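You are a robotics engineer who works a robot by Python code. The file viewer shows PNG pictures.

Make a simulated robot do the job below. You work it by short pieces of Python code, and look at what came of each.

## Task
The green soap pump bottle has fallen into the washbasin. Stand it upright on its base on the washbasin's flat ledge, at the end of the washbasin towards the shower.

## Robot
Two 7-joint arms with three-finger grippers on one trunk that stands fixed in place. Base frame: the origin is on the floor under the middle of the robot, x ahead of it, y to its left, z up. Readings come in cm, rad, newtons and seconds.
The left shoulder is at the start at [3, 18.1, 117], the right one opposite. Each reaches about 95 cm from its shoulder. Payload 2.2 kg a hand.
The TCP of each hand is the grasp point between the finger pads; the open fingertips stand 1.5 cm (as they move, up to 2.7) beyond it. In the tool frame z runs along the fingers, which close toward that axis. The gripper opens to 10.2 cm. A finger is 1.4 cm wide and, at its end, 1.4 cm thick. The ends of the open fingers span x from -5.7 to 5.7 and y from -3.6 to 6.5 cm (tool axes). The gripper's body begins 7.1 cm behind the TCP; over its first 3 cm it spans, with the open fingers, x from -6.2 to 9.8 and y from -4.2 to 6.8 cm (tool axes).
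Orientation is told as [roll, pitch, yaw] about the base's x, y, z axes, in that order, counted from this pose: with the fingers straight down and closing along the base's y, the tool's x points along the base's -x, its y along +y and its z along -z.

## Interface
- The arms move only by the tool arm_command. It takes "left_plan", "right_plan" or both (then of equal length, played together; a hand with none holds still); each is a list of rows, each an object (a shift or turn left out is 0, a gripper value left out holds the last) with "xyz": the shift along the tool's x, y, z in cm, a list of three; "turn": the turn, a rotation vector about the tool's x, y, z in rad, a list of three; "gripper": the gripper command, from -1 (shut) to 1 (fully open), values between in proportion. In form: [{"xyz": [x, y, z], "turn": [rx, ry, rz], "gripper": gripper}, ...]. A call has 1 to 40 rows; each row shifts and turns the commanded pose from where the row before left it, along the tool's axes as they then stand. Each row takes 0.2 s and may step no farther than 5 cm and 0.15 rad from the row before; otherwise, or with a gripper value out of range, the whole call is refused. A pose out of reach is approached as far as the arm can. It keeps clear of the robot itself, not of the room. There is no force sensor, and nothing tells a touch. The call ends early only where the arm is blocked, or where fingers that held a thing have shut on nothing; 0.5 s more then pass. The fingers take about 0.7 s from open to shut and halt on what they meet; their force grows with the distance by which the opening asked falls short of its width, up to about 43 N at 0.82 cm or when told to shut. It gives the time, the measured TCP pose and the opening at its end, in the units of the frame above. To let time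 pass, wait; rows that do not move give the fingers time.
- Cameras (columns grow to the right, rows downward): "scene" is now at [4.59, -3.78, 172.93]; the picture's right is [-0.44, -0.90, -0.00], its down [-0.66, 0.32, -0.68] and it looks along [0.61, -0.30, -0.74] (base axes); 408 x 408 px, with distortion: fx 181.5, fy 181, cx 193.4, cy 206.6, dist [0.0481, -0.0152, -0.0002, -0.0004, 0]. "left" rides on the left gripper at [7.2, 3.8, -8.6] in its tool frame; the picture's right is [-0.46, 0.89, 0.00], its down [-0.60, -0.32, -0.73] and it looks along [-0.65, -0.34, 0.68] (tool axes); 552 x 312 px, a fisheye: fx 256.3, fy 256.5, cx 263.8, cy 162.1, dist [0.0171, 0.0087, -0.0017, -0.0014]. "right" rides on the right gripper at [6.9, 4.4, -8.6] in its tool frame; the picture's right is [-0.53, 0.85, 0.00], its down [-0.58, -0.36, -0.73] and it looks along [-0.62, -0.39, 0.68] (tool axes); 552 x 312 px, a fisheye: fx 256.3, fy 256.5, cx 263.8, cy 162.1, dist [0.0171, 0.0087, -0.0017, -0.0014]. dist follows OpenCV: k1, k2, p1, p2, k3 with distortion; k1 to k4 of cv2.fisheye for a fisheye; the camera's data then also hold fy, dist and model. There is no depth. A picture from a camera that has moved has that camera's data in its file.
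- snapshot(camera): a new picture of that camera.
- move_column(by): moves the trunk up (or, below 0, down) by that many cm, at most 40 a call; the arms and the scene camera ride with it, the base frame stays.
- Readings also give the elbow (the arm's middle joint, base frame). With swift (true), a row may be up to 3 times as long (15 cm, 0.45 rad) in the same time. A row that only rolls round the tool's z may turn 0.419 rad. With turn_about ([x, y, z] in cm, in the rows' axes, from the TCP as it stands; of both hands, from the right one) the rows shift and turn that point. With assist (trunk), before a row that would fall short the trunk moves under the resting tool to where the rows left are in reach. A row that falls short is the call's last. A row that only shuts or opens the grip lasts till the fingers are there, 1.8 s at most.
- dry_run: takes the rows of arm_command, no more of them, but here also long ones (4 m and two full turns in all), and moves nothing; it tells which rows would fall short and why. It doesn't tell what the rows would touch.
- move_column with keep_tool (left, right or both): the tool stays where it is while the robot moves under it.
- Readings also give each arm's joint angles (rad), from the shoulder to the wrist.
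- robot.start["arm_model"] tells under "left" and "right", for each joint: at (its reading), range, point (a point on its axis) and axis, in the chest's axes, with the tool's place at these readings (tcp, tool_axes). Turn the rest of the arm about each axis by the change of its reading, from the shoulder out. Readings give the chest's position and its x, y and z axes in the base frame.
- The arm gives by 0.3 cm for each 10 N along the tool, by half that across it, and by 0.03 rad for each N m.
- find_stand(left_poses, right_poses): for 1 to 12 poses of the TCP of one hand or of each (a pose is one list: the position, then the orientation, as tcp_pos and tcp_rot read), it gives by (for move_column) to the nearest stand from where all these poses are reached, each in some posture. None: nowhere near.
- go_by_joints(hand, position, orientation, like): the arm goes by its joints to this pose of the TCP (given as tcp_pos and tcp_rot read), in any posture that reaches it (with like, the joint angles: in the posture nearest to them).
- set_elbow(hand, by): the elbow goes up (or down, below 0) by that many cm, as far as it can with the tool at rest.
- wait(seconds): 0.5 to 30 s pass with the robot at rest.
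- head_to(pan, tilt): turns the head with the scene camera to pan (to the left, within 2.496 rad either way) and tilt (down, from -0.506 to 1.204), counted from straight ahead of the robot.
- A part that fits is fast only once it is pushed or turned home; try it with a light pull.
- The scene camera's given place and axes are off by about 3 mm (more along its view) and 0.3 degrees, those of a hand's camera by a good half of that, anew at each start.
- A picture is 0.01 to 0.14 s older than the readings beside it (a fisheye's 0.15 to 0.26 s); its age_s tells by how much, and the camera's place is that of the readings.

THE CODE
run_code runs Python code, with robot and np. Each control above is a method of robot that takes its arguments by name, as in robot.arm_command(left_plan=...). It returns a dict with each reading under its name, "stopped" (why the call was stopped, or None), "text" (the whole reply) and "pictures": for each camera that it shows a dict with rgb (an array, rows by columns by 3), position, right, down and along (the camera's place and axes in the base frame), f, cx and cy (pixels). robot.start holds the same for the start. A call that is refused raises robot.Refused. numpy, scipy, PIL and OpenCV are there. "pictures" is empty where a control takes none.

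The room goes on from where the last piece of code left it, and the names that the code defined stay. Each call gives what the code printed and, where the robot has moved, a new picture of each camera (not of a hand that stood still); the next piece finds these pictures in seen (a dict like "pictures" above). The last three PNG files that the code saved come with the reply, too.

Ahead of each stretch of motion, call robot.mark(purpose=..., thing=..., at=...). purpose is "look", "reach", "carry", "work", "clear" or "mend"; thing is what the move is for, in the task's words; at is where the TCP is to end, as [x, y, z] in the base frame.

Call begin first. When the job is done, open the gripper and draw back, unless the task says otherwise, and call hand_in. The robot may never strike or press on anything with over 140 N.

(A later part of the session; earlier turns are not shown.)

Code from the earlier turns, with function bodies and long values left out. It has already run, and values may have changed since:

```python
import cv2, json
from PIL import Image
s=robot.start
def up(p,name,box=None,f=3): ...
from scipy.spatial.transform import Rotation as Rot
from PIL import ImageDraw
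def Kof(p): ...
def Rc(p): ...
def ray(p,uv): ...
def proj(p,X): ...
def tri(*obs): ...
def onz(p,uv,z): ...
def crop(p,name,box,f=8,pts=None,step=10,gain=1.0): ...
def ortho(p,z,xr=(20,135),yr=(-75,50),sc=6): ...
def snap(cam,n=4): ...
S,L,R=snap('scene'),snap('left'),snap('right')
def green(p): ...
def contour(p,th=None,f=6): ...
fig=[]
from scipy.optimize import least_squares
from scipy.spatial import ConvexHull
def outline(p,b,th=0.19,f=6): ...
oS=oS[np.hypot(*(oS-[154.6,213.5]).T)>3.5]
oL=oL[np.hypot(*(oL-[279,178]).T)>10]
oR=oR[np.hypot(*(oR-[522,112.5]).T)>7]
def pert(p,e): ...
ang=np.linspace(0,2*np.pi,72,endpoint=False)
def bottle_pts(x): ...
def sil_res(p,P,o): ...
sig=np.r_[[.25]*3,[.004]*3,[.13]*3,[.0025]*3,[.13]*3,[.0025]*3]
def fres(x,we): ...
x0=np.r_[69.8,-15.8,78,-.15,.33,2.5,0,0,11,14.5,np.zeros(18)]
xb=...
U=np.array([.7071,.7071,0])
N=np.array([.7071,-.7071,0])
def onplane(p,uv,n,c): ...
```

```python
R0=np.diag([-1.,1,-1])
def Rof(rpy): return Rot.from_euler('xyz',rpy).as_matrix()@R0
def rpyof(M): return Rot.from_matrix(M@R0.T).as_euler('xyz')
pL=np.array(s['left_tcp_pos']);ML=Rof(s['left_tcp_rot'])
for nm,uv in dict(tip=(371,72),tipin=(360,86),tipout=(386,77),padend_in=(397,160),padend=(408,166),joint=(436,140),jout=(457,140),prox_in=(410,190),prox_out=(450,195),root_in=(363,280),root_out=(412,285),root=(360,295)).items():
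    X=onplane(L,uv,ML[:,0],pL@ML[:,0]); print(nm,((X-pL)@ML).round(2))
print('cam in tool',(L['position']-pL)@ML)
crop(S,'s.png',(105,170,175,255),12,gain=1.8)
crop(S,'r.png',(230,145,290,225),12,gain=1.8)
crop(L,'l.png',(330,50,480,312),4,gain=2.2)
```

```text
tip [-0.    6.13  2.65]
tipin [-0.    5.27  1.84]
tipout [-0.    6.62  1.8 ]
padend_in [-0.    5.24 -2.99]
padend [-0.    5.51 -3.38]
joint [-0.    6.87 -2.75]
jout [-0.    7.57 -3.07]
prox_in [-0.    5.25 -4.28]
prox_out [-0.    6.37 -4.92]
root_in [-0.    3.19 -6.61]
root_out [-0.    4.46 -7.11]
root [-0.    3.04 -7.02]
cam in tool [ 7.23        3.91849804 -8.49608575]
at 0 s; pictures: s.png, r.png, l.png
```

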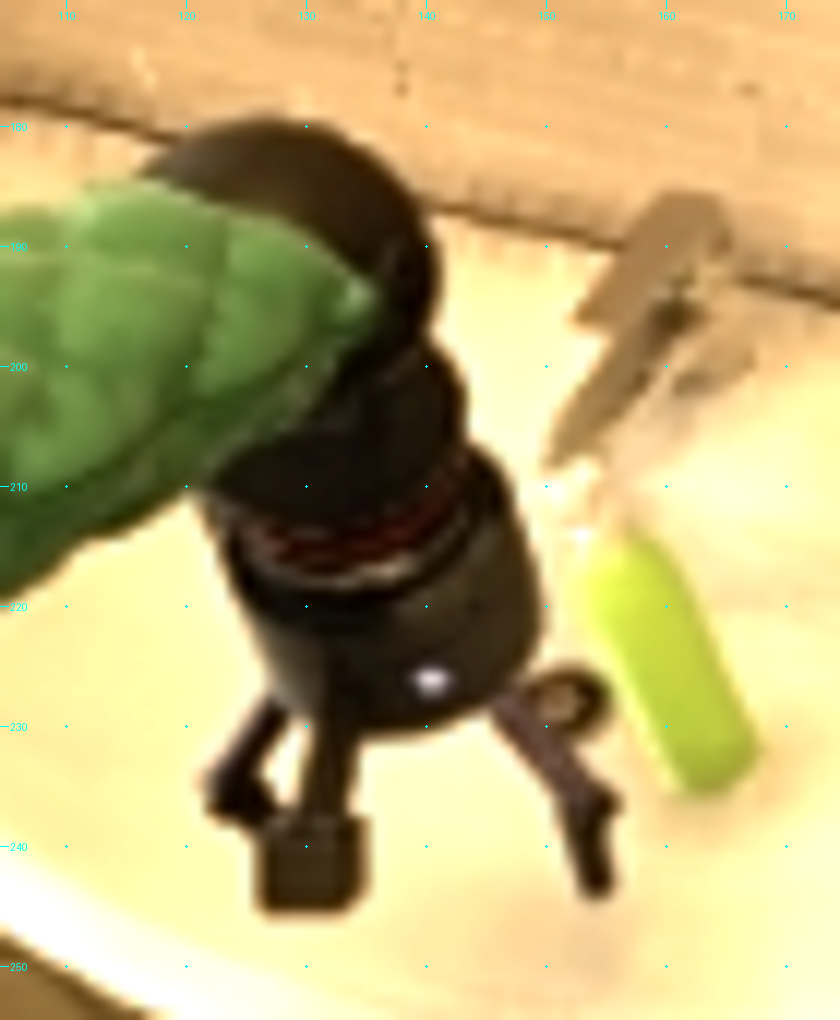

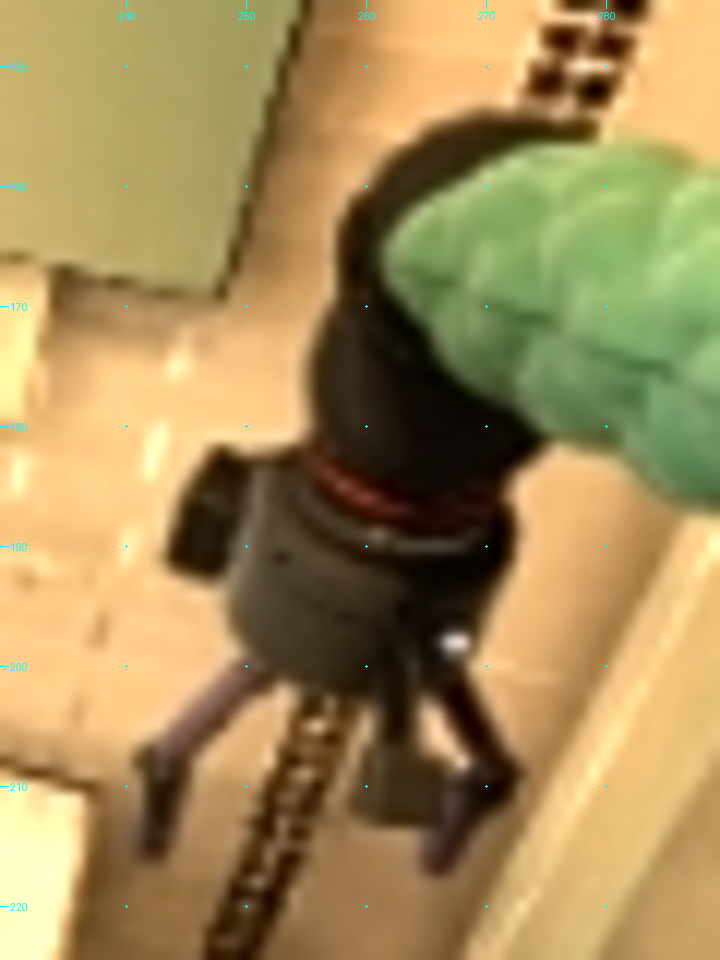

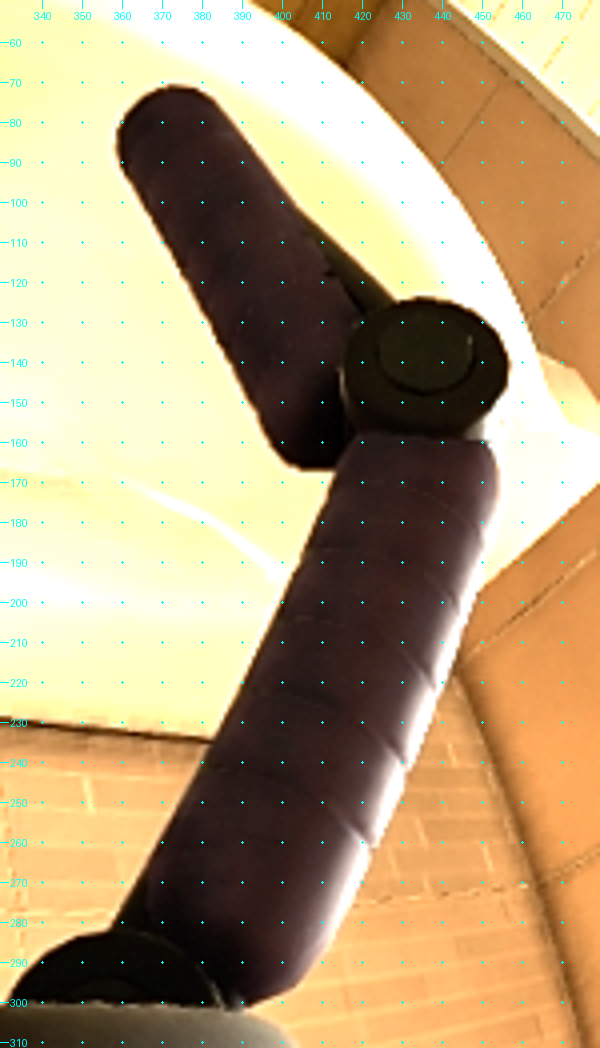

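```python
from scipy.spatial.transform import Slerp
def unit(v): v=np.array(v,float); return v/np.linalg.norm(v)
SK=np.radians(14); HG=7.1; OFF=1.08
def grasp_pose(B,b,yaw,a=SK,hg=HG,off=OFF,deep=0.3):
    b=unit(b); left=np.array([-np.sin(yaw),np.cos(yaw),0]); h=unit(np.cross(left,b))
    z=np.cos(a)*h-np.sin(a)*b; eu=np.sin(a)*h+np.cos(a)*b; et=np.cross(z,eu)
    c,sn=np.cos,np.sin;A,T=np.radians(120),np.radians(210)
    M=np.c_[c(A)*eu+c(T)*et,sn(A)*eu+sn(T)*et,z]
    return np.array(B)+hg*b-off*et+deep*z,M
def rows_of(p,M,poses,grips=None):
    rows=[]
    for i,(q,Q) in enumerate(poses):
        r={'xyz':[float(v) for v in M.T@(q-p)],'turn':[float(v) for v in Rot.from_matrix(M.T@Q).as_rotvec()]}
        if grips is not None and grips[i] is not None: r['gripper']=float(grips[i])
        rows.append(r);p,M=q,Q
    return rows
def ease(n,k=0.6):
    t=np.arange(1,n+1)/n; return (1-k)*t+k*(3*t*t-2*t**3)
def bez(cp,t):
    cp=[np.array(c,float) for c in cp]
    while len(cp)>1: cp=[a*(1-t)+b*t for a,b in zip(cp[:-1],cp[1:])]
    return cp[0]
def slerp(M,Q,t): return M@Rot.from_rotvec(Rot.from_matrix(M.T@Q).as_rotvec()*t).as_matrix()
def path(cp,M,Q,n,k=0.6): return [(bez(cp,t),slerp(M,Q,t)) for t in ease(n,k)]
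def mx(rows): return len(rows),round(max(np.linalg.norm(r['xyz']) for r in rows),2),round(max(np.linalg.norm(r['turn']) for r in rows),3)
B=np.array([69.18,-15.83,78.3]);b=unit([.329,.147,.933])
for uv in ((240,147),(210,140),(300,160)):
    for z in (76,78): X=onz(L,uv,z);print(X,round(X@U,1),round(X@N,1))
for yg,yp in ((0,-35),(10,-25),(-10,-45)):
    g,G=grasp_pose(B,b,np.radians(yg)); pre=g-9*G[:,2]+[0,0,1]
    l,Lm=grasp_pose([64,-17,91.5],[0,0,1],np.radians(yg-8))
    t,Tm=grasp_pose([52,-42,87.5],[0,0,1],np.radians(yp))
    rows=rows_of(pL,ML,[(pre,G),(g,G),(l,Lm),(t+[0,0,3],Tm),(t,Tm),(t-12*Tm[:,2],Tm)])
    print(yg,yp,g.round(1),G[:,2].round(2),np.linalg.norm(rows[0]['turn']))
    print(robot.dry_run(left_plan=rows)['text'])
```

```text
[ 77.39 -24.82  76.  ] 37.2 72.3
[ 75.83 -23.71  78.  ] 36.9 70.4
[ 71.99 -29.99  76.  ] 29.7 72.1
[ 70.67 -28.65  78.  ] 29.7 70.2
[ 88.47 -13.6   76.  ] 52.9 72.2
[ 86.42 -12.99  78.  ] 51.9 70.3
0 -35 [ 71.7 -13.7  84.6] [ 0.84 -0.04 -0.55] 1.3268714265188395
every row is in reach
10 -25 [ 71.5 -13.7  84.7] [ 0.82  0.12 -0.57] 1.2347908851121665
every row is in reach
-10 -45 [ 71.9 -13.8  84.6] [ 0.83 -0.2  -0.52] 1.4321407675381739
left hand would fall short: row 6 (row 6: joint 3, 5 at its end (1 is at the shoulder); short by 6.1 cm and 0.017 rad; another posture of the arm reaches the last pose; with assist the robot looks for a place from which the rows are in reach)
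at 0 s; pictures: scene
```

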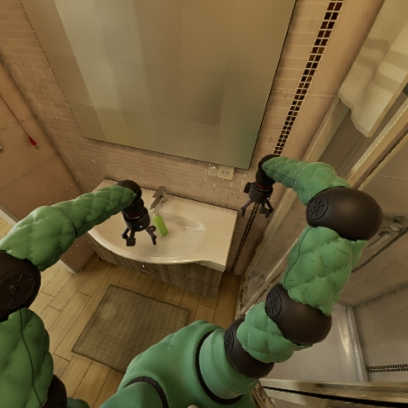

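```python
YG=np.radians(8)
g,G=grasp_pose(B,b,YG); pre=g-8.5*G[:,2]+[0,0,0.7]
poses=path([pL,pre-8*G[:,2]+[0,0,2],pre],ML,G,13)
rows=rows_of(pL,ML,poses,[1]*13);print(mx(rows),pre)
print(robot.dry_run(left_plan=rows)['text'])
robot.mark(purpose='reach',thing='green soap pump bottle',at=[float(v) for v in g])
r=robot.arm_command(left_plan=rows);print(r['text'])
```

```text
(13, np.float64(3.21), np.float64(0.125)) [ 64.59466279 -14.47411106  90.14100684]
every row is in reach
clock: 3.9
left_tcp_pos: [64.34, -14.24, 90.1]
left_tcp_rot: [0.866, -0.517, -1.066]
left_width: 9.97
left_joint angles: [-0.576, 0.969, 0.641, 1.147, -2.005, 0.845, 1.407]
left_elbow: [31.55, 2.63, 129.0]
right_tcp_pos: [40.46, -50.84, 113.37]
right_tcp_rot: [0.002, 0.0, -0.001]
right_width: 9.97
right_joint angles: [0.571, 0.051, 0.232, 1.573, -0.326, 1.114, -0.452]
right_elbow: [11.29, -35.4, 148.23]
left joints allow a turn about the tool's z of: [4.363, -2.094]
trunk travel left (down, up): [-25.4, 28.6]
chest position: [0.47, -0.2, 116.9]
chest axes: [[1.0, 0.0, -0.0028], [0.0, 1.0, 0.0022], [0.0028, -0.0022, 1.0]]
head pan, tilt: [-0.456, 0.826]
at 4 s; pictures: scene, left
```

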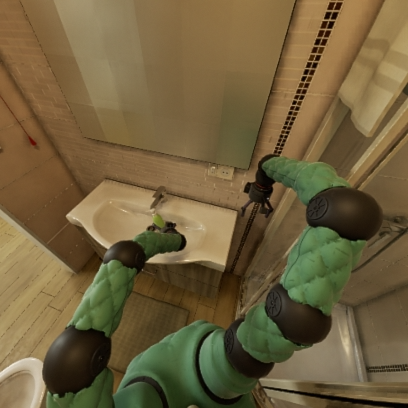

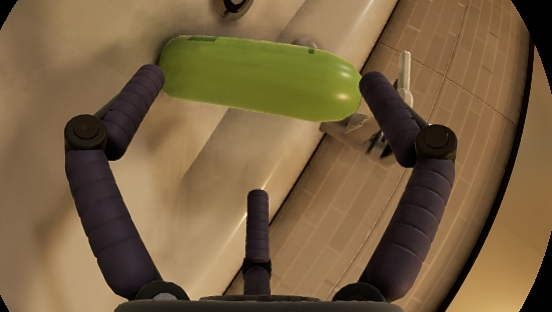

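```python
L1=snap('left');R1=snap('right');S1=snap('scene')
st=robot.snapshot(camera='left');print(st['text']);print(L1['position'],R1['position'])
oL1=outline(L1,(150,25,375,135),0.17)
dark=cv2.dilate((L1['rgb'].sum(2)<120).astype(np.uint8),np.ones((7,7)))
keep=np.array([not dark[int(round(v)),int(round(u))] for u,v in oL1]); oL1=oL1[keep][::2]
H=ConvexHull(oL1);oL1=oL1[(oL1@H.equations[:,:2].T+H.equations[:,2]).max(1)>-1.5]
print('before',sil_res(L1,bottle_pts(xb),oL1).round(1)[::6])
views=[(S,oS,1.),(L,oL,1.),(R,oR,1.),(L1,oL1,1.3)]
sig2=np.r_[sig,[.1]*3,[.002]*3]
def fres2(x,we):
    P=bottle_pts(x); e=x[10:]
    r=[sil_res(pert(p,e[6*i:6*i+6]),P,o)/w for i,(p,o,w) in enumerate(views)]
    return np.r_[np.concatenate(r),e/sig2,x[6:8]*we]
fits={}
for we in (1000,1):
    f=least_squares(fres2,np.r_[xb,np.zeros(6)],args=(we,),x_scale=np.r_[[1]*3,.1,.1,1,.1,.1,1,1,sig2]); x1=f.x;fits[we]=x1
    np.set_printoptions(suppress=True)
    print(x1[:10].round(3),f.cost,(x1[10:]/sig2).round(1),Rot.from_rotvec([x1[3],x1[4],0]).apply([0,0,1]))
uv=proj(pert(L1,x1[-6:]),bottle_pts(x1));uv=uv[ConvexHull(uv).vertices]
crop(L1,'l.png',(135,10,440,180),5,pts=uv,gain=1.5,step=20)
crop(R1,'r.png',(400,0,552,205),5)
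```

```text
taken
[55.81 -7.02 94.01] [ 33.49 -46.58 122.12]
before [ 3.3  3.  -3.1 -3.1 -3.6 -4.  -4.  -3.8 -4.  -4.  -3.9 -3.5 -3.2 -3.
 -2.5 -3.7 -1.5  2.4  3.9  4.7  5.3  5.4  6.1  6.5  6.5  6.9  7.3  7.5
  7.4  6.4  5.6]
[ 69.277 -15.549  78.429  -0.147   0.334   2.628  -0.      0.001  10.144
  14.654] 76.61765182441096 [-0.6  0.1 -0.3  0.2  1.3  0.   1.   0.7 -0.1  1.  -1.   0.6 -0.8  0.8
  0.7  1.  -0.   1.1  0.  -1.2 -0.3 -0.5  0.4 -0.3] [0.32692212 0.14422432 0.93398141]
[ 69.664 -15.653  78.091  -0.145   0.328   2.727   0.062   0.06   10.386
  14.897] 49.41326686692629 [-0.6  0.1 -0.3  0.1  1.3 -0.   1.   1.   0.6  0.5 -1.   1.   0.1  0.2
 -0.   0.3 -0.   0.  -0.6 -1.  -0.3 -0.2  0.2 -0.5] [0.32122135 0.14191157 0.93631082]
at 4 s; pictures: l.png, r.png
```

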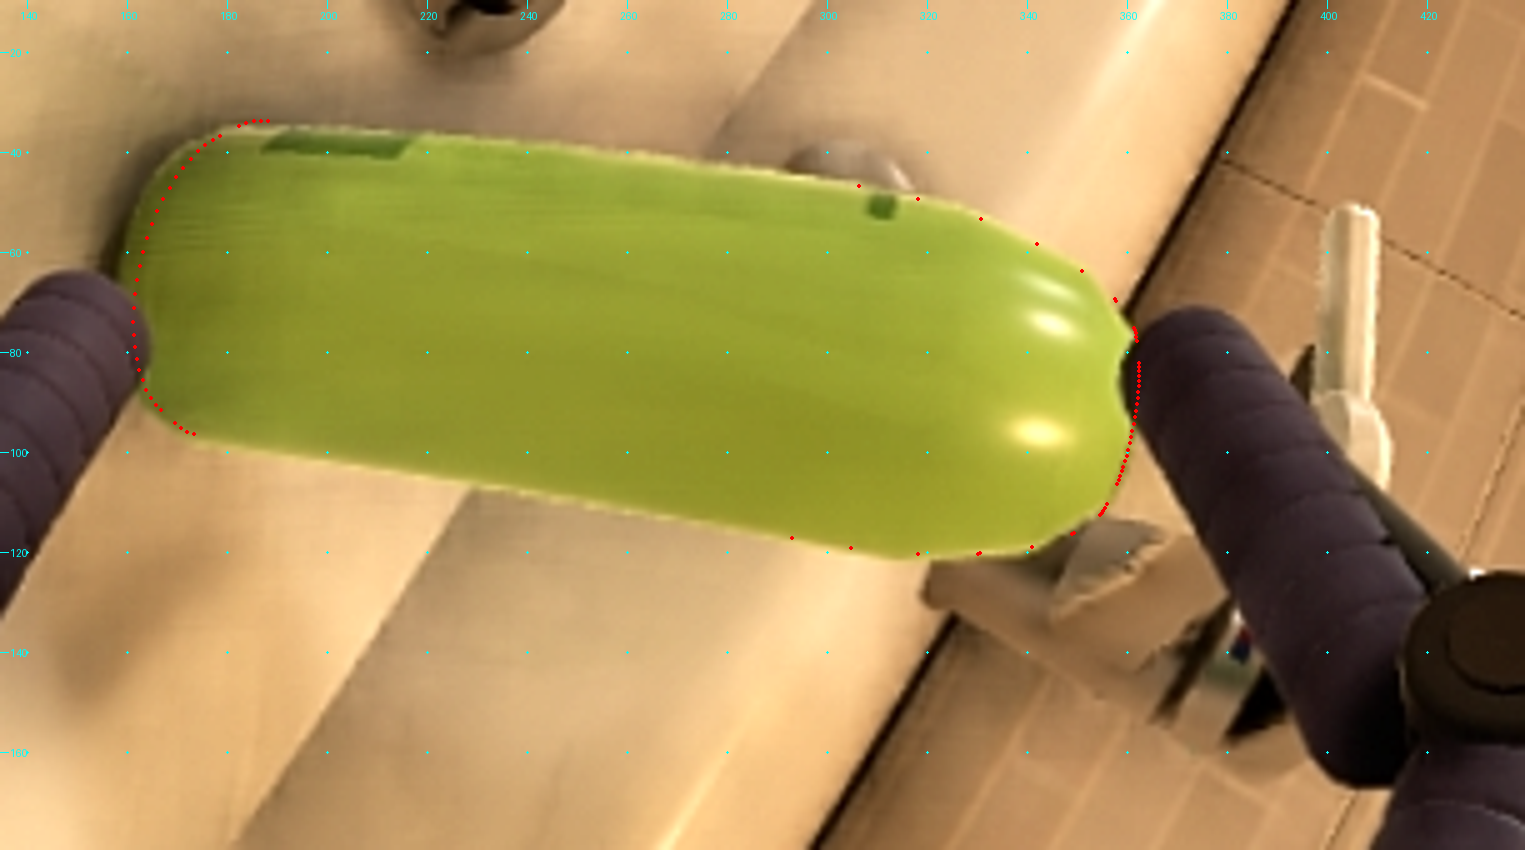

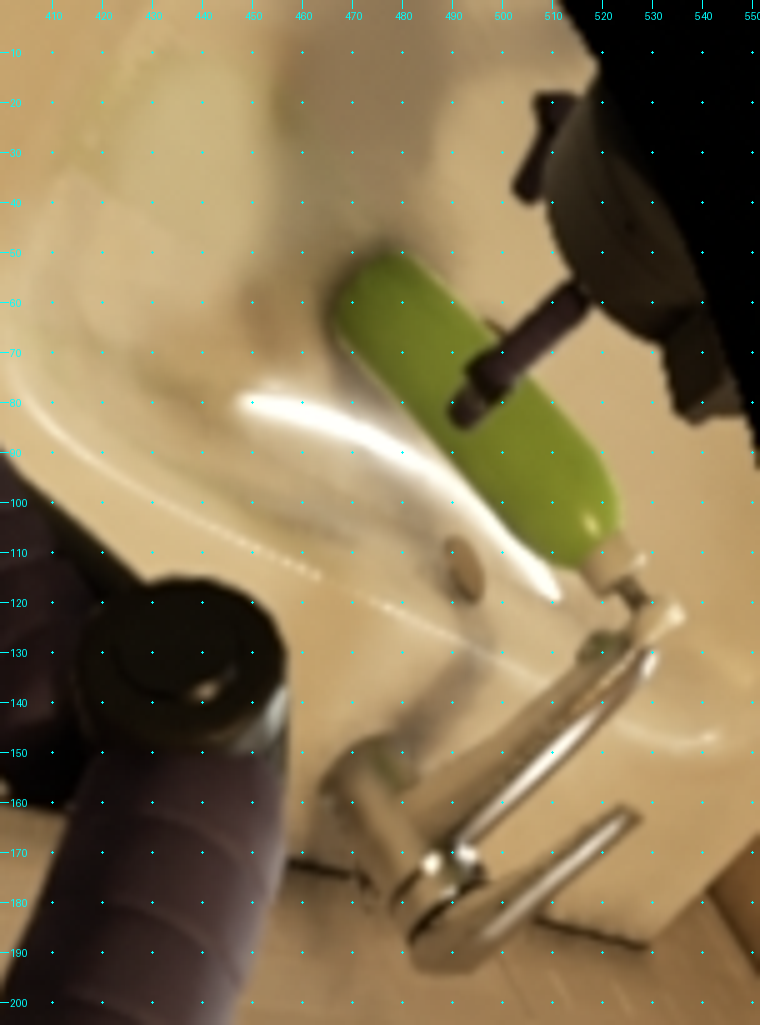

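```python
def bottle_pts(x,rb=None):
    rb=RB if rb is None else rb
    B=x[:3]; Q=Rot.from_rotvec([x[3],x[4],0]).as_matrix(); r,ec,es,h1,h2=x[5:10]
    prof=[(rb[0]*(1-np.cos(t)),r-rb[1]*(1-np.sin(t))) for t in np.linspace(0,1.57,5)]+[(h1,r)]+[(h1+(h2-h1)*np.sin(t),1.1+(r-1.1)*np.cos(t)) for t in np.linspace(.2,1.57,7)]
    c=np.c_[np.cos(ang),np.sin(ang)]@np.array([[1+ec,es],[es,1-ec]])
    return np.vstack([np.c_[c*rr,np.full(len(ang),h)] for h,rr in prof])@Q.T+B
for RB in ((.6,.6),(1,.7),(1,1),(1.4,1)):
  for we in (1000,1):
    f=least_squares(fres2,fits[we],args=(we,),x_scale=np.r_[[1]*3,.1,.1,1,.1,.1,1,1,sig2]); x=f.x
    bb=Rot.from_rotvec([x[3],x[4],0]).apply([0,0,1])
    print(RB,x[:10].round(2),round(f.cost,1),bb.round(3),grasp_pose(x[:3],bb,YG)[0].round(2))
p1=np.array(r['left_tcp_pos']);M1=Rof(r['left_tcp_rot'])
print((L1['position']-p1)@M1, Rot.from_matrix(M1.T@G).as_rotvec(), g)
print('drain',tri((L,(297,126)),(S1,(151.5,228)),(L1,(232,4))), 'nozzle',tri((L,(308,189)),(L1,(404.5,51))),'head',tri((L,(284,194.5)),(R,(530,124)),(L1,(406,101))))
crop(S1,'s.png',(55,165,250,300),7)
```

```text
(0.6, 0.6) [ 69.28 -15.55  78.41  -0.15   0.33   2.63  -0.     0.    10.17  14.67] 76.0 [0.326 0.145 0.934] [ 71.66 -13.44  84.78]
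(0.6, 0.6) [ 69.65 -15.66  78.08  -0.15   0.33   2.72   0.06   0.06  10.4   14.91] 49.5 [0.321 0.142 0.936] [ 71.99 -13.56  84.46]
(1, 0.7) [ 69.2  -15.56  78.33  -0.15   0.34   2.62  -0.     0.    10.31  14.78] 71.4 [0.328 0.145 0.934] [ 71.59 -13.45  84.69]
(1, 0.7) [ 69.56 -15.67  77.99  -0.15   0.33   2.71   0.05   0.06  10.53  15.02] 48.1 [0.323 0.143 0.936] [ 71.91 -13.57  84.37]
(1, 1) [ 69.17 -15.57  78.24  -0.15   0.34   2.62  -0.     0.    10.4   14.87] 71.9 [0.328 0.144 0.934] [ 71.56 -13.46  84.6 ]
(1, 1) [ 69.53 -15.68  77.9   -0.15   0.33   2.71   0.05   0.06  10.63  15.12] 48.3 [0.323 0.142 0.936] [ 71.88 -13.58  84.28]
(1.4, 1) [ 69.11 -15.58  78.17  -0.15   0.34   2.62  -0.     0.    10.53  14.95] 69.7 [0.33  0.145 0.933] [ 71.51 -13.47  84.53]
(1.4, 1) [ 69.44 -15.69  77.84  -0.15   0.33   2.69   0.04   0.05  10.73  15.2 ] 49.2 [0.325 0.143 0.935] [ 71.81 -13.58  84.21]
[ 7.14713759  3.94689285 -8.57425572] [-0.00169578  0.00242128  0.00215692] [ 71.57519528 -13.70022676  84.65318174]
drain (array([ 78.51, -10.38,  76.04]), [0.68, 0.73, 0.63]) nozzle (array([77.87, -9.5 , 93.78]), [0.14, 0.14]) head (array([ 75.68, -12.99,  95.41]), [0.45, 0.19, 0.51])
at 4 s; pictures: s.png
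```

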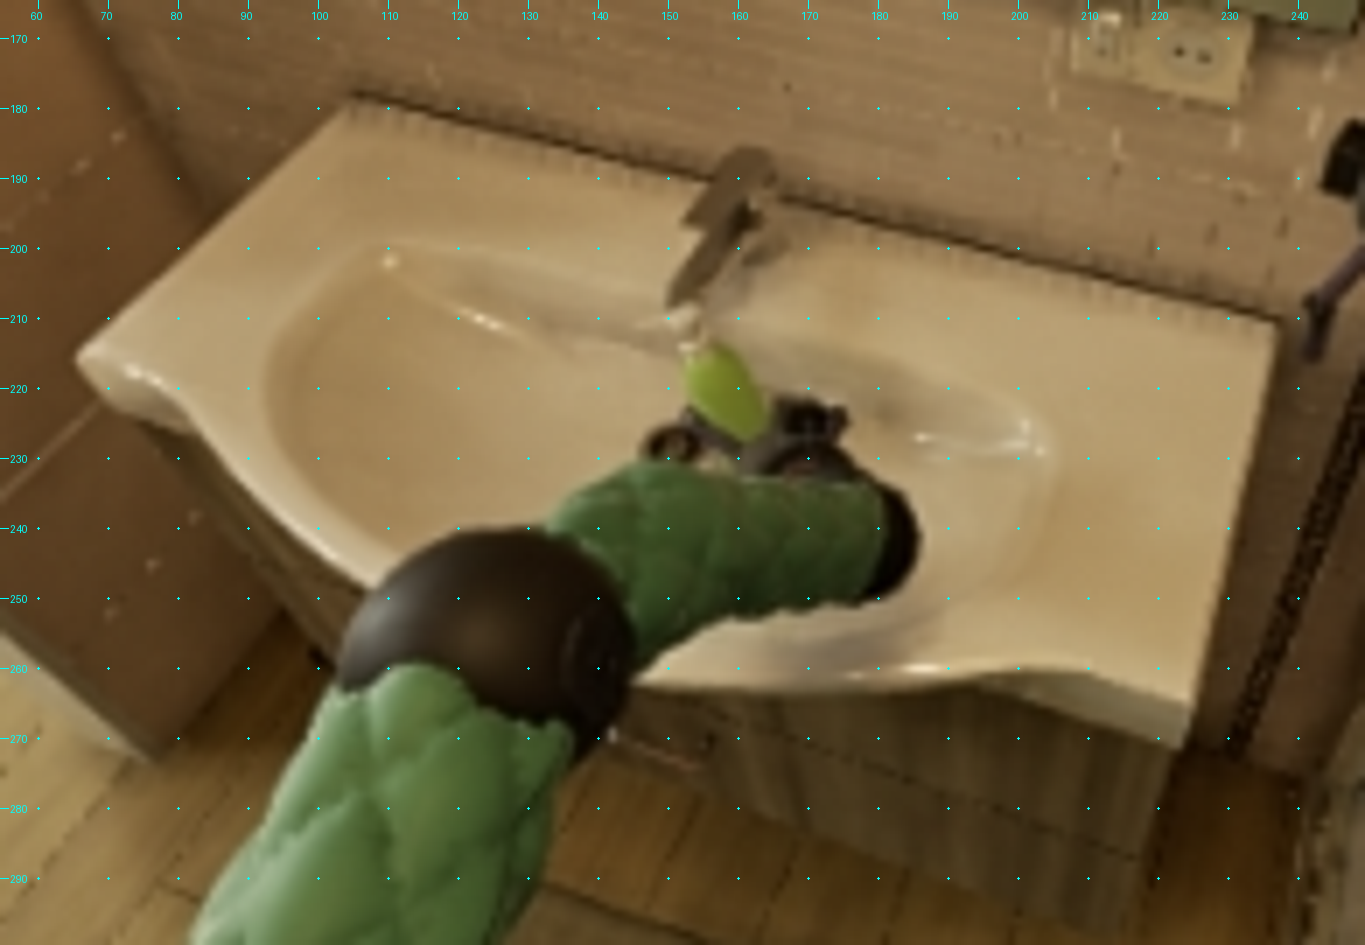

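```python
RB=(1,.8)
B=np.array([69.36,-15.62,78.12]);b=unit([.326,.144,.935])
g,G=grasp_pose(B,b,YG,hg=7.05)
et=G@np.array([np.cos(np.radians(210)),np.sin(np.radians(210)),0])
poses=path([p1,g-3.5*G[:,2]-0.4*et,g],M1,G,7,k=.9)
rows=rows_of(p1,M1,poses);print(mx(rows),g)
robot.mark(purpose='reach',thing='green soap pump bottle',at=[float(v) for v in g])
r=robot.arm_command(left_plan=rows);print(r['text'])
L2=snap('left');R2=snap('right')
xx=np.r_[B,-.147,.333,2.66,.025,.03,10.4,14.9]
uv=proj(L2,bottle_pts(xx));uv=uv[ConvexHull(uv).vertices]
crop(L2,'l.png',(0,0,552,312),2.6,pts=uv,gain=1.5,step=40)
crop(R2,'r.png',(400,0,552,205),5)
```

```text
(7, np.float64(1.95), np.float64(0.001)) [ 71.71849386 -13.51843648  84.44111603]
clock: 5.7
left_tcp_pos: [71.77, -13.51, 84.61]
left_tcp_rot: [0.874, -0.506, -1.064]
left_width: 9.97
left_joint angles: [-0.466, 1.253, 0.501, 0.88, -2.009, 0.757, 1.267]
left_elbow: [34.75, 2.69, 121.27]
right_tcp_pos: [40.45, -50.85, 113.37]
right_tcp_rot: [0.002, 0.0, -0.001]
right_width: 9.97
right_joint angles: [0.571, 0.049, 0.232, 1.574, -0.326, 1.114, -0.452]
right_elbow: [11.36, -35.41, 148.87]
left joints allow a turn about the tool's z of: [4.363, -2.094]
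trunk travel left (down, up): [-25.4, 28.6]
chest position: [0.5, -0.21, 116.9]
chest axes: [[1.0, 0.0, -0.0031], [0.0, 1.0, 0.0022], [0.0031, -0.0022, 1.0]]
head pan, tilt: [-0.456, 0.826]
at 6 s; pictures: scene, left, l.png, r.png
```

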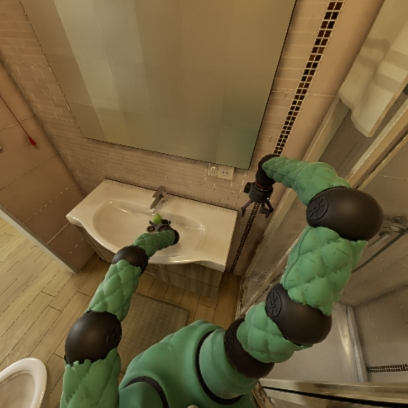

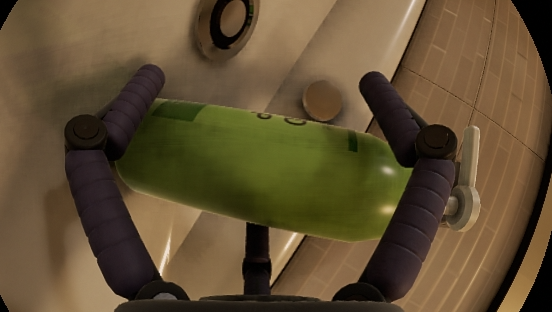

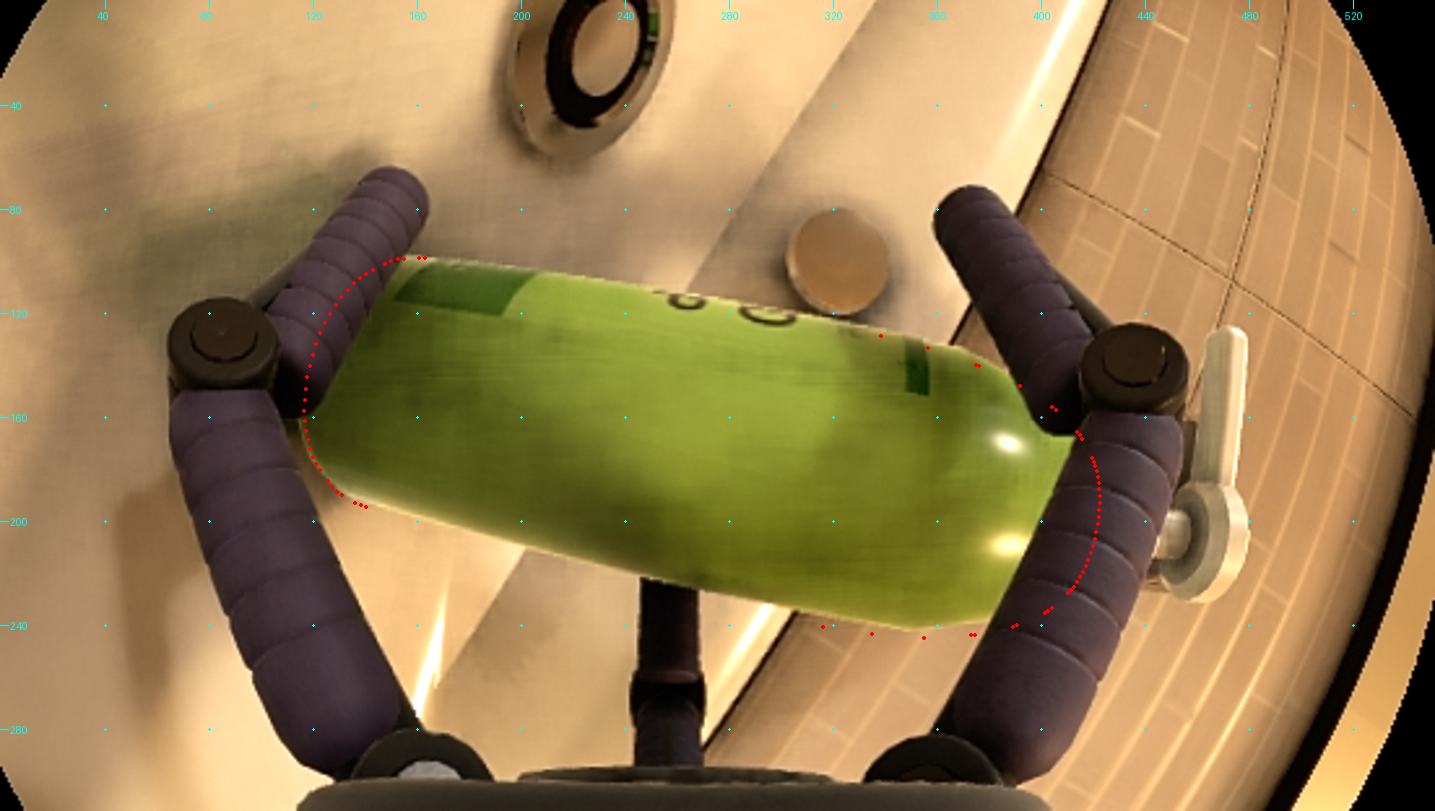

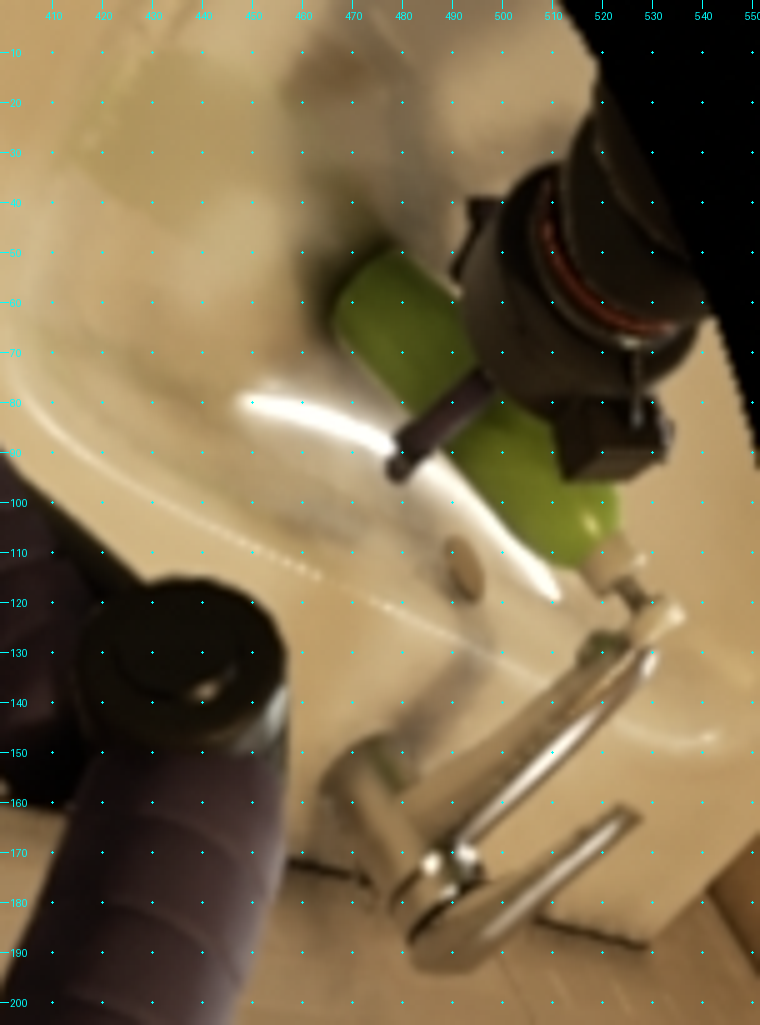

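```python
r=robot.arm_command(left_plan=[{'gripper':.6},{'gripper':.28}]);print(r['text'])
L3=snap('left');R3=snap('right')
uv=proj(L3,bottle_pts(xx));uv=uv[ConvexHull(uv).vertices]
crop(L3,'l.png',(0,0,552,312),2.6,pts=uv,gain=1.5,step=40)
crop(R3,'r.png',(400,0,552,205),5)
```

```text
clock: 7.1
left_tcp_pos: [71.77, -13.51, 84.65]
left_tcp_rot: [0.873, -0.503, -1.066]
left_width: 7.21
left_joint angles: [-0.466, 1.253, 0.497, 0.88, -2.004, 0.757, 1.26]
left_elbow: [34.75, 2.69, 121.27]
right_tcp_pos: [40.45, -50.83, 113.38]
right_tcp_rot: [0.002, 0.0, -0.001]
right_width: 9.97
right_joint angles: [0.571, 0.049, 0.232, 1.573, -0.326, 1.114, -0.452]
right_elbow: [11.36, -35.41, 148.87]
left joints allow a turn about the tool's z of: [4.363, -2.094]
trunk travel left (down, up): [-25.4, 28.6]
chest position: [0.49, -0.19, 116.9]
chest axes: [[1.0, 0.0001, -0.003], [-0.0001, 1.0, 0.0021], [0.003, -0.0021, 1.0]]
head pan, tilt: [-0.456, 0.826]
at 7 s; pictures: scene, left, l.png, r.png
```

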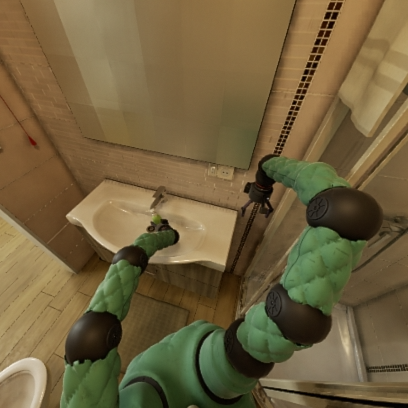

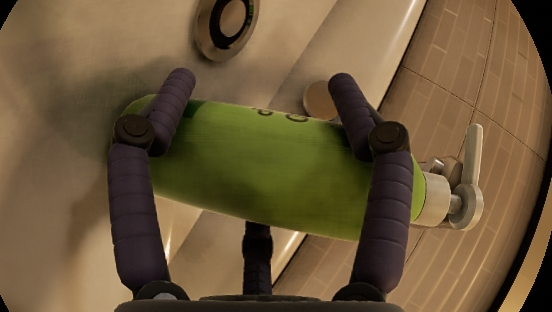

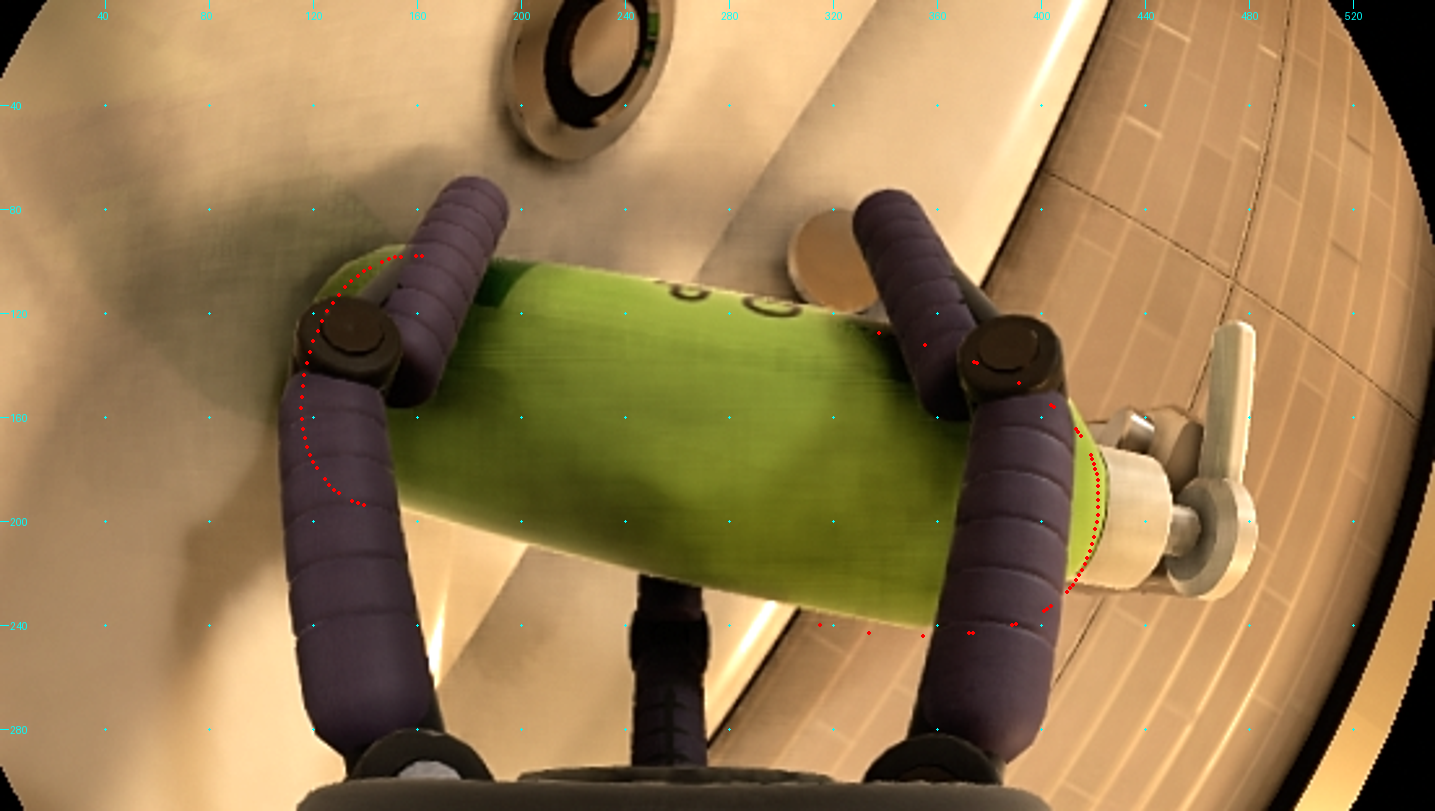

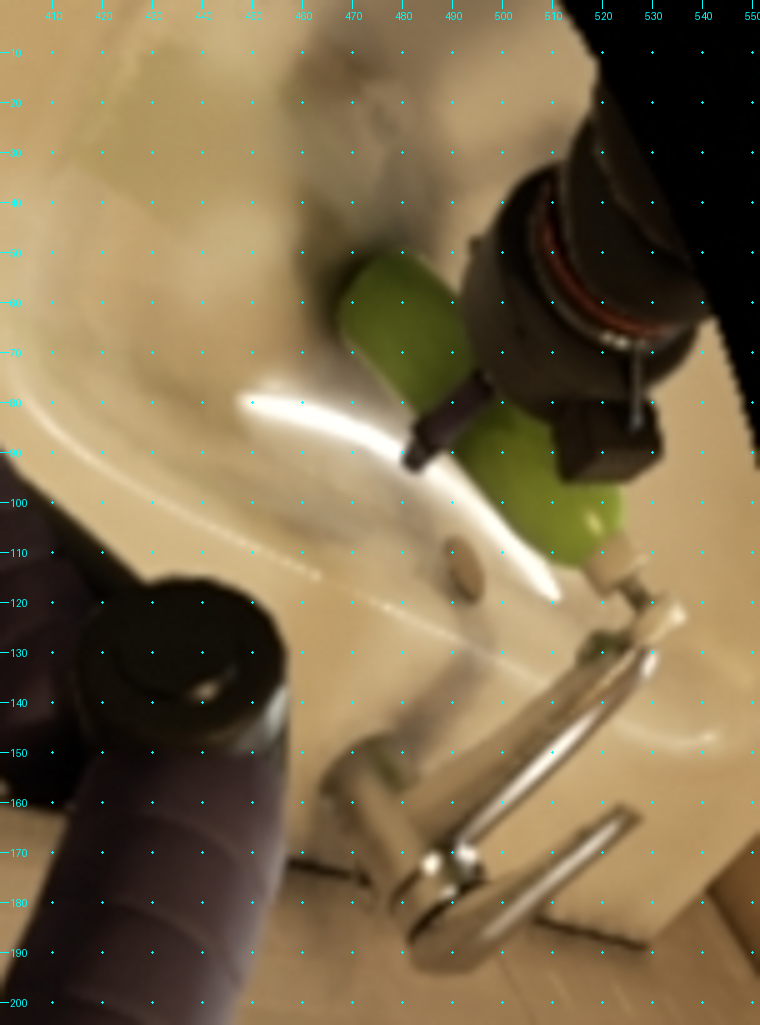

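```python
p3=np.array(r['left_tcp_pos']);M3=Rof(r['left_tcp_rot'])
B3=B+[0.05,0.2,0.08]
Bt=(B3-p3)@M3; bt=b@M3
TGT=6.7*U+70*N+[0,0,87.5]; print(TGT,Bt,bt)
rv=np.cross(b,[0,0,1]);rv=unit(rv)*np.arccos(b[2])
DY=np.radians(-33)
def sm(t): t=np.clip(t,0,1);return 3*t*t-2*t**3
cp=[B3,B3+[-3,.5,8],[63,-20,98],TGT+[1,2,6.5],TGT+[0,0,3]]
poses=[]
for t in ease(20,.8):
    w=1-(1-min(t/.45,1))**2
    Q=Rot.from_rotvec([0,0,DY*sm((t-.1)/.9)]).as_matrix()@Rot.from_rotvec(rv*w).as_matrix()@M3
    c=bez(cp,t);poses.append((c-Q@Bt,Q))
    hd=c+Q@bt*18.6
    print(c.round(1),'u,n',round(c@U,1),round(c@N,1),'head',hd.round(1),round(hd@N,1),'wrist',(c-Q@Bt-23*Q[:,2]).round(1))
rows=rows_of(p3,M3,poses);print(mx(rows))
q,Q=poses[-1]
print(robot.dry_run(left_plan=rows_of(p3,M3,poses+[(q-[0,0,3.3],Q),(q-[0,0,3.3]-6*Q[:,2],Q),(q-12*Q[:,2]+[0,2,3],Q)]))['text'])
```

```text
[ 54.23457 -44.75943  87.5    ] [ 2.64455143 -6.44690319  1.5046551 ] [-0.47813373  0.84359719 -0.24440114]
[ 69.2 -15.4  78.7] u,n 38.1 59.8 head [ 74.9 -12.9  96.3] 62.1 wrist [ 52.3 -16.   97.7]
[ 68.9 -15.4  79.6] u,n 37.8 59.6 head [ 73.9 -13.2  97.4] 61.6 wrist [ 51.3 -16.3  98. ]
[ 68.4 -15.5  80.8] u,n 37.4 59.4 head [ 72.6 -13.6  98.9] 61.0 wrist [ 50.  -16.7  98.3]
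[ 67.9 -15.8  82.4] u,n 36.8 59.1 head [ 71.1 -14.3 100.6] 60.4 wrist [ 48.5 -17.4  98.8]
[ 67.2 -16.3  84.1] u,n 36.0 59.0 head [ 69.5 -15.3 102.5] 60.0 wrist [ 47.  -18.1  99.6]
[ 66.3 -17.2  86. ] u,n 34.7 59.1 head [ 67.8 -16.6 104.5] 59.7 wrist [ 45.4 -18.8 100.4]
[ 65.4 -18.6  87.9] u,n 33.1 59.4 head [ 66.1 -18.3 106.5] 59.7 wrist [ 43.8 -19.7 101.5]
[ 64.3 -20.5  89.7] u,n 30.9 59.9 head [ 64.5 -20.4 108.3] 60.1 wrist [ 42.3 -20.6 102.6]
[ 63.1 -22.9  91.2] u,n 28.4 60.8 head [ 63.1 -22.9 109.8] 60.8 wrist [ 41.  -21.8 103.9]
[ 61.8 -25.7  92.3] u,n 25.5 61.8 head [ 61.8 -25.7 110.9] 61.8 wrist [ 39.8 -23.2 105. ]
[ 60.4 -28.8  93.1] u,n 22.4 63.1 head [ 60.4 -28.8 111.7] 63.1 wrist [ 38.7 -24.8 105.8]
[ 59.1 -32.   93.5] u,n 19.2 64.4 head [ 59.1 -32.  112.1] 64.4 wrist [ 37.7 -26.6 106.2]
[ 57.9 -35.1  93.5] u,n 16.1 65.8 head [ 57.9 -35.1 112.1] 65.8 wrist [ 36.9 -28.5 106.2]
[ 56.8 -37.9  93.2] u,n 13.4 67.0 head [ 56.8 -37.9 111.8] 67.0 wrist [ 36.1 -30.3 105.9]
[ 56.  -40.3  92.7] u,n 11.1 68.1 head [ 56.  -40.3 111.3] 68.1 wrist [ 35.6 -31.9 105.4]
[ 55.3 -42.2  92.2] u,n 9.3 68.9 head [ 55.3 -42.2 110.8] 68.9 wrist [ 35.1 -33.1 104.8]
[ 54.8 -43.4  91.6] u,n 8.0 69.4 head [ 54.8 -43.4 110.2] 69.4 wrist [ 34.8 -34.1 104.3]
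[ 54.5 -44.2  91.1] u,n 7.3 69.8 head [ 54.5 -44.2 109.7] 69.8 wrist [ 34.6 -34.7 103.8]
[ 54.3 -44.6  90.7] u,n 6.9 69.9 head [ 54.3 -44.6 109.3] 69.9 wrist [ 34.4 -35.  103.4]
[ 54.2 -44.8  90.5] u,n 6.7 70.0 head [ 54.2 -44.8 109.1] 70.0 wrist [ 34.3 -35.1 103.2]
(20, np.float64(3.49), np.float64(0.067))
every row is in reach
at 7 s; pictures: scene
```

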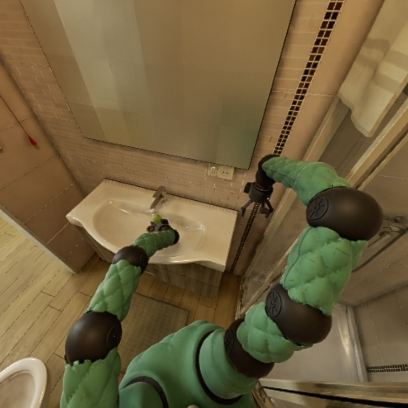

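```python
cp=[B3,B3+[-3.5,2.2,8],[62,-20,98],TGT+[1,2,6.5],TGT+[0,0,2.7]]
poses=[]
for t in ease(20,.8):
    w=1-(1-min(t/.45,1))**2
    Q=Rot.from_rotvec([0,0,DY*sm((t-.1)/.9)]).as_matrix()@Rot.from_rotvec(rv*w).as_matrix()@M3
    poses.append((bez(cp,t)-Q@Bt,Q))
rows=rows_of(p3,M3,poses);print(mx(rows),poses[-1][0])
robot.mark(purpose='carry',thing='green soap pump bottle',at=[float(v) for v in poses[-1][0]-[0,0,2.7]])
r=robot.arm_command(left_plan=rows);print(r['text'])
L4=snap('left');R4=snap('right');S4=snap('scene')
crop(L4,'l.png',(0,0,552,312),2.6,gain=1.2,step=40)
crop(R4,'r.png',(0,0,552,312),2.6,step=40)
crop(S4,'s.png',(170,180,270,280),10)
```

```text
(20, np.float64(3.56), np.float64(0.067)) [ 54.79644022 -44.04626854  97.27077808]
clock: 11.7
left_tcp_pos: [54.77, -44.01, 97.24]
left_tcp_rot: [1.292, -0.503, -1.848]
left_width: 7.21
left_joint angles: [-0.963, 1.265, 0.546, 0.845, -2.281, 0.848, 1.361]
left_elbow: [23.32, -9.72, 124.61]
right_tcp_pos: [40.47, -50.85, 113.36]
right_tcp_rot: [0.002, 0.0, -0.001]
right_width: 9.97
right_joint angles: [0.569, 0.049, 0.232, 1.574, -0.328, 1.112, -0.447]
right_elbow: [11.36, -35.41, 148.87]
left joints allow a turn about the tool's z of: [4.363, -1.745]
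trunk travel left (down, up): [-25.4, 28.6]
chest position: [0.32, -0.23, 116.89]
chest axes: [[1.0, 0.0, -0.0027], [0.0, 1.0, 0.0032], [0.0027, -0.0032, 1.0]]
head pan, tilt: [-0.456, 0.826]
at 12 s; pictures: scene, left, l.png, r.png, s.png
```

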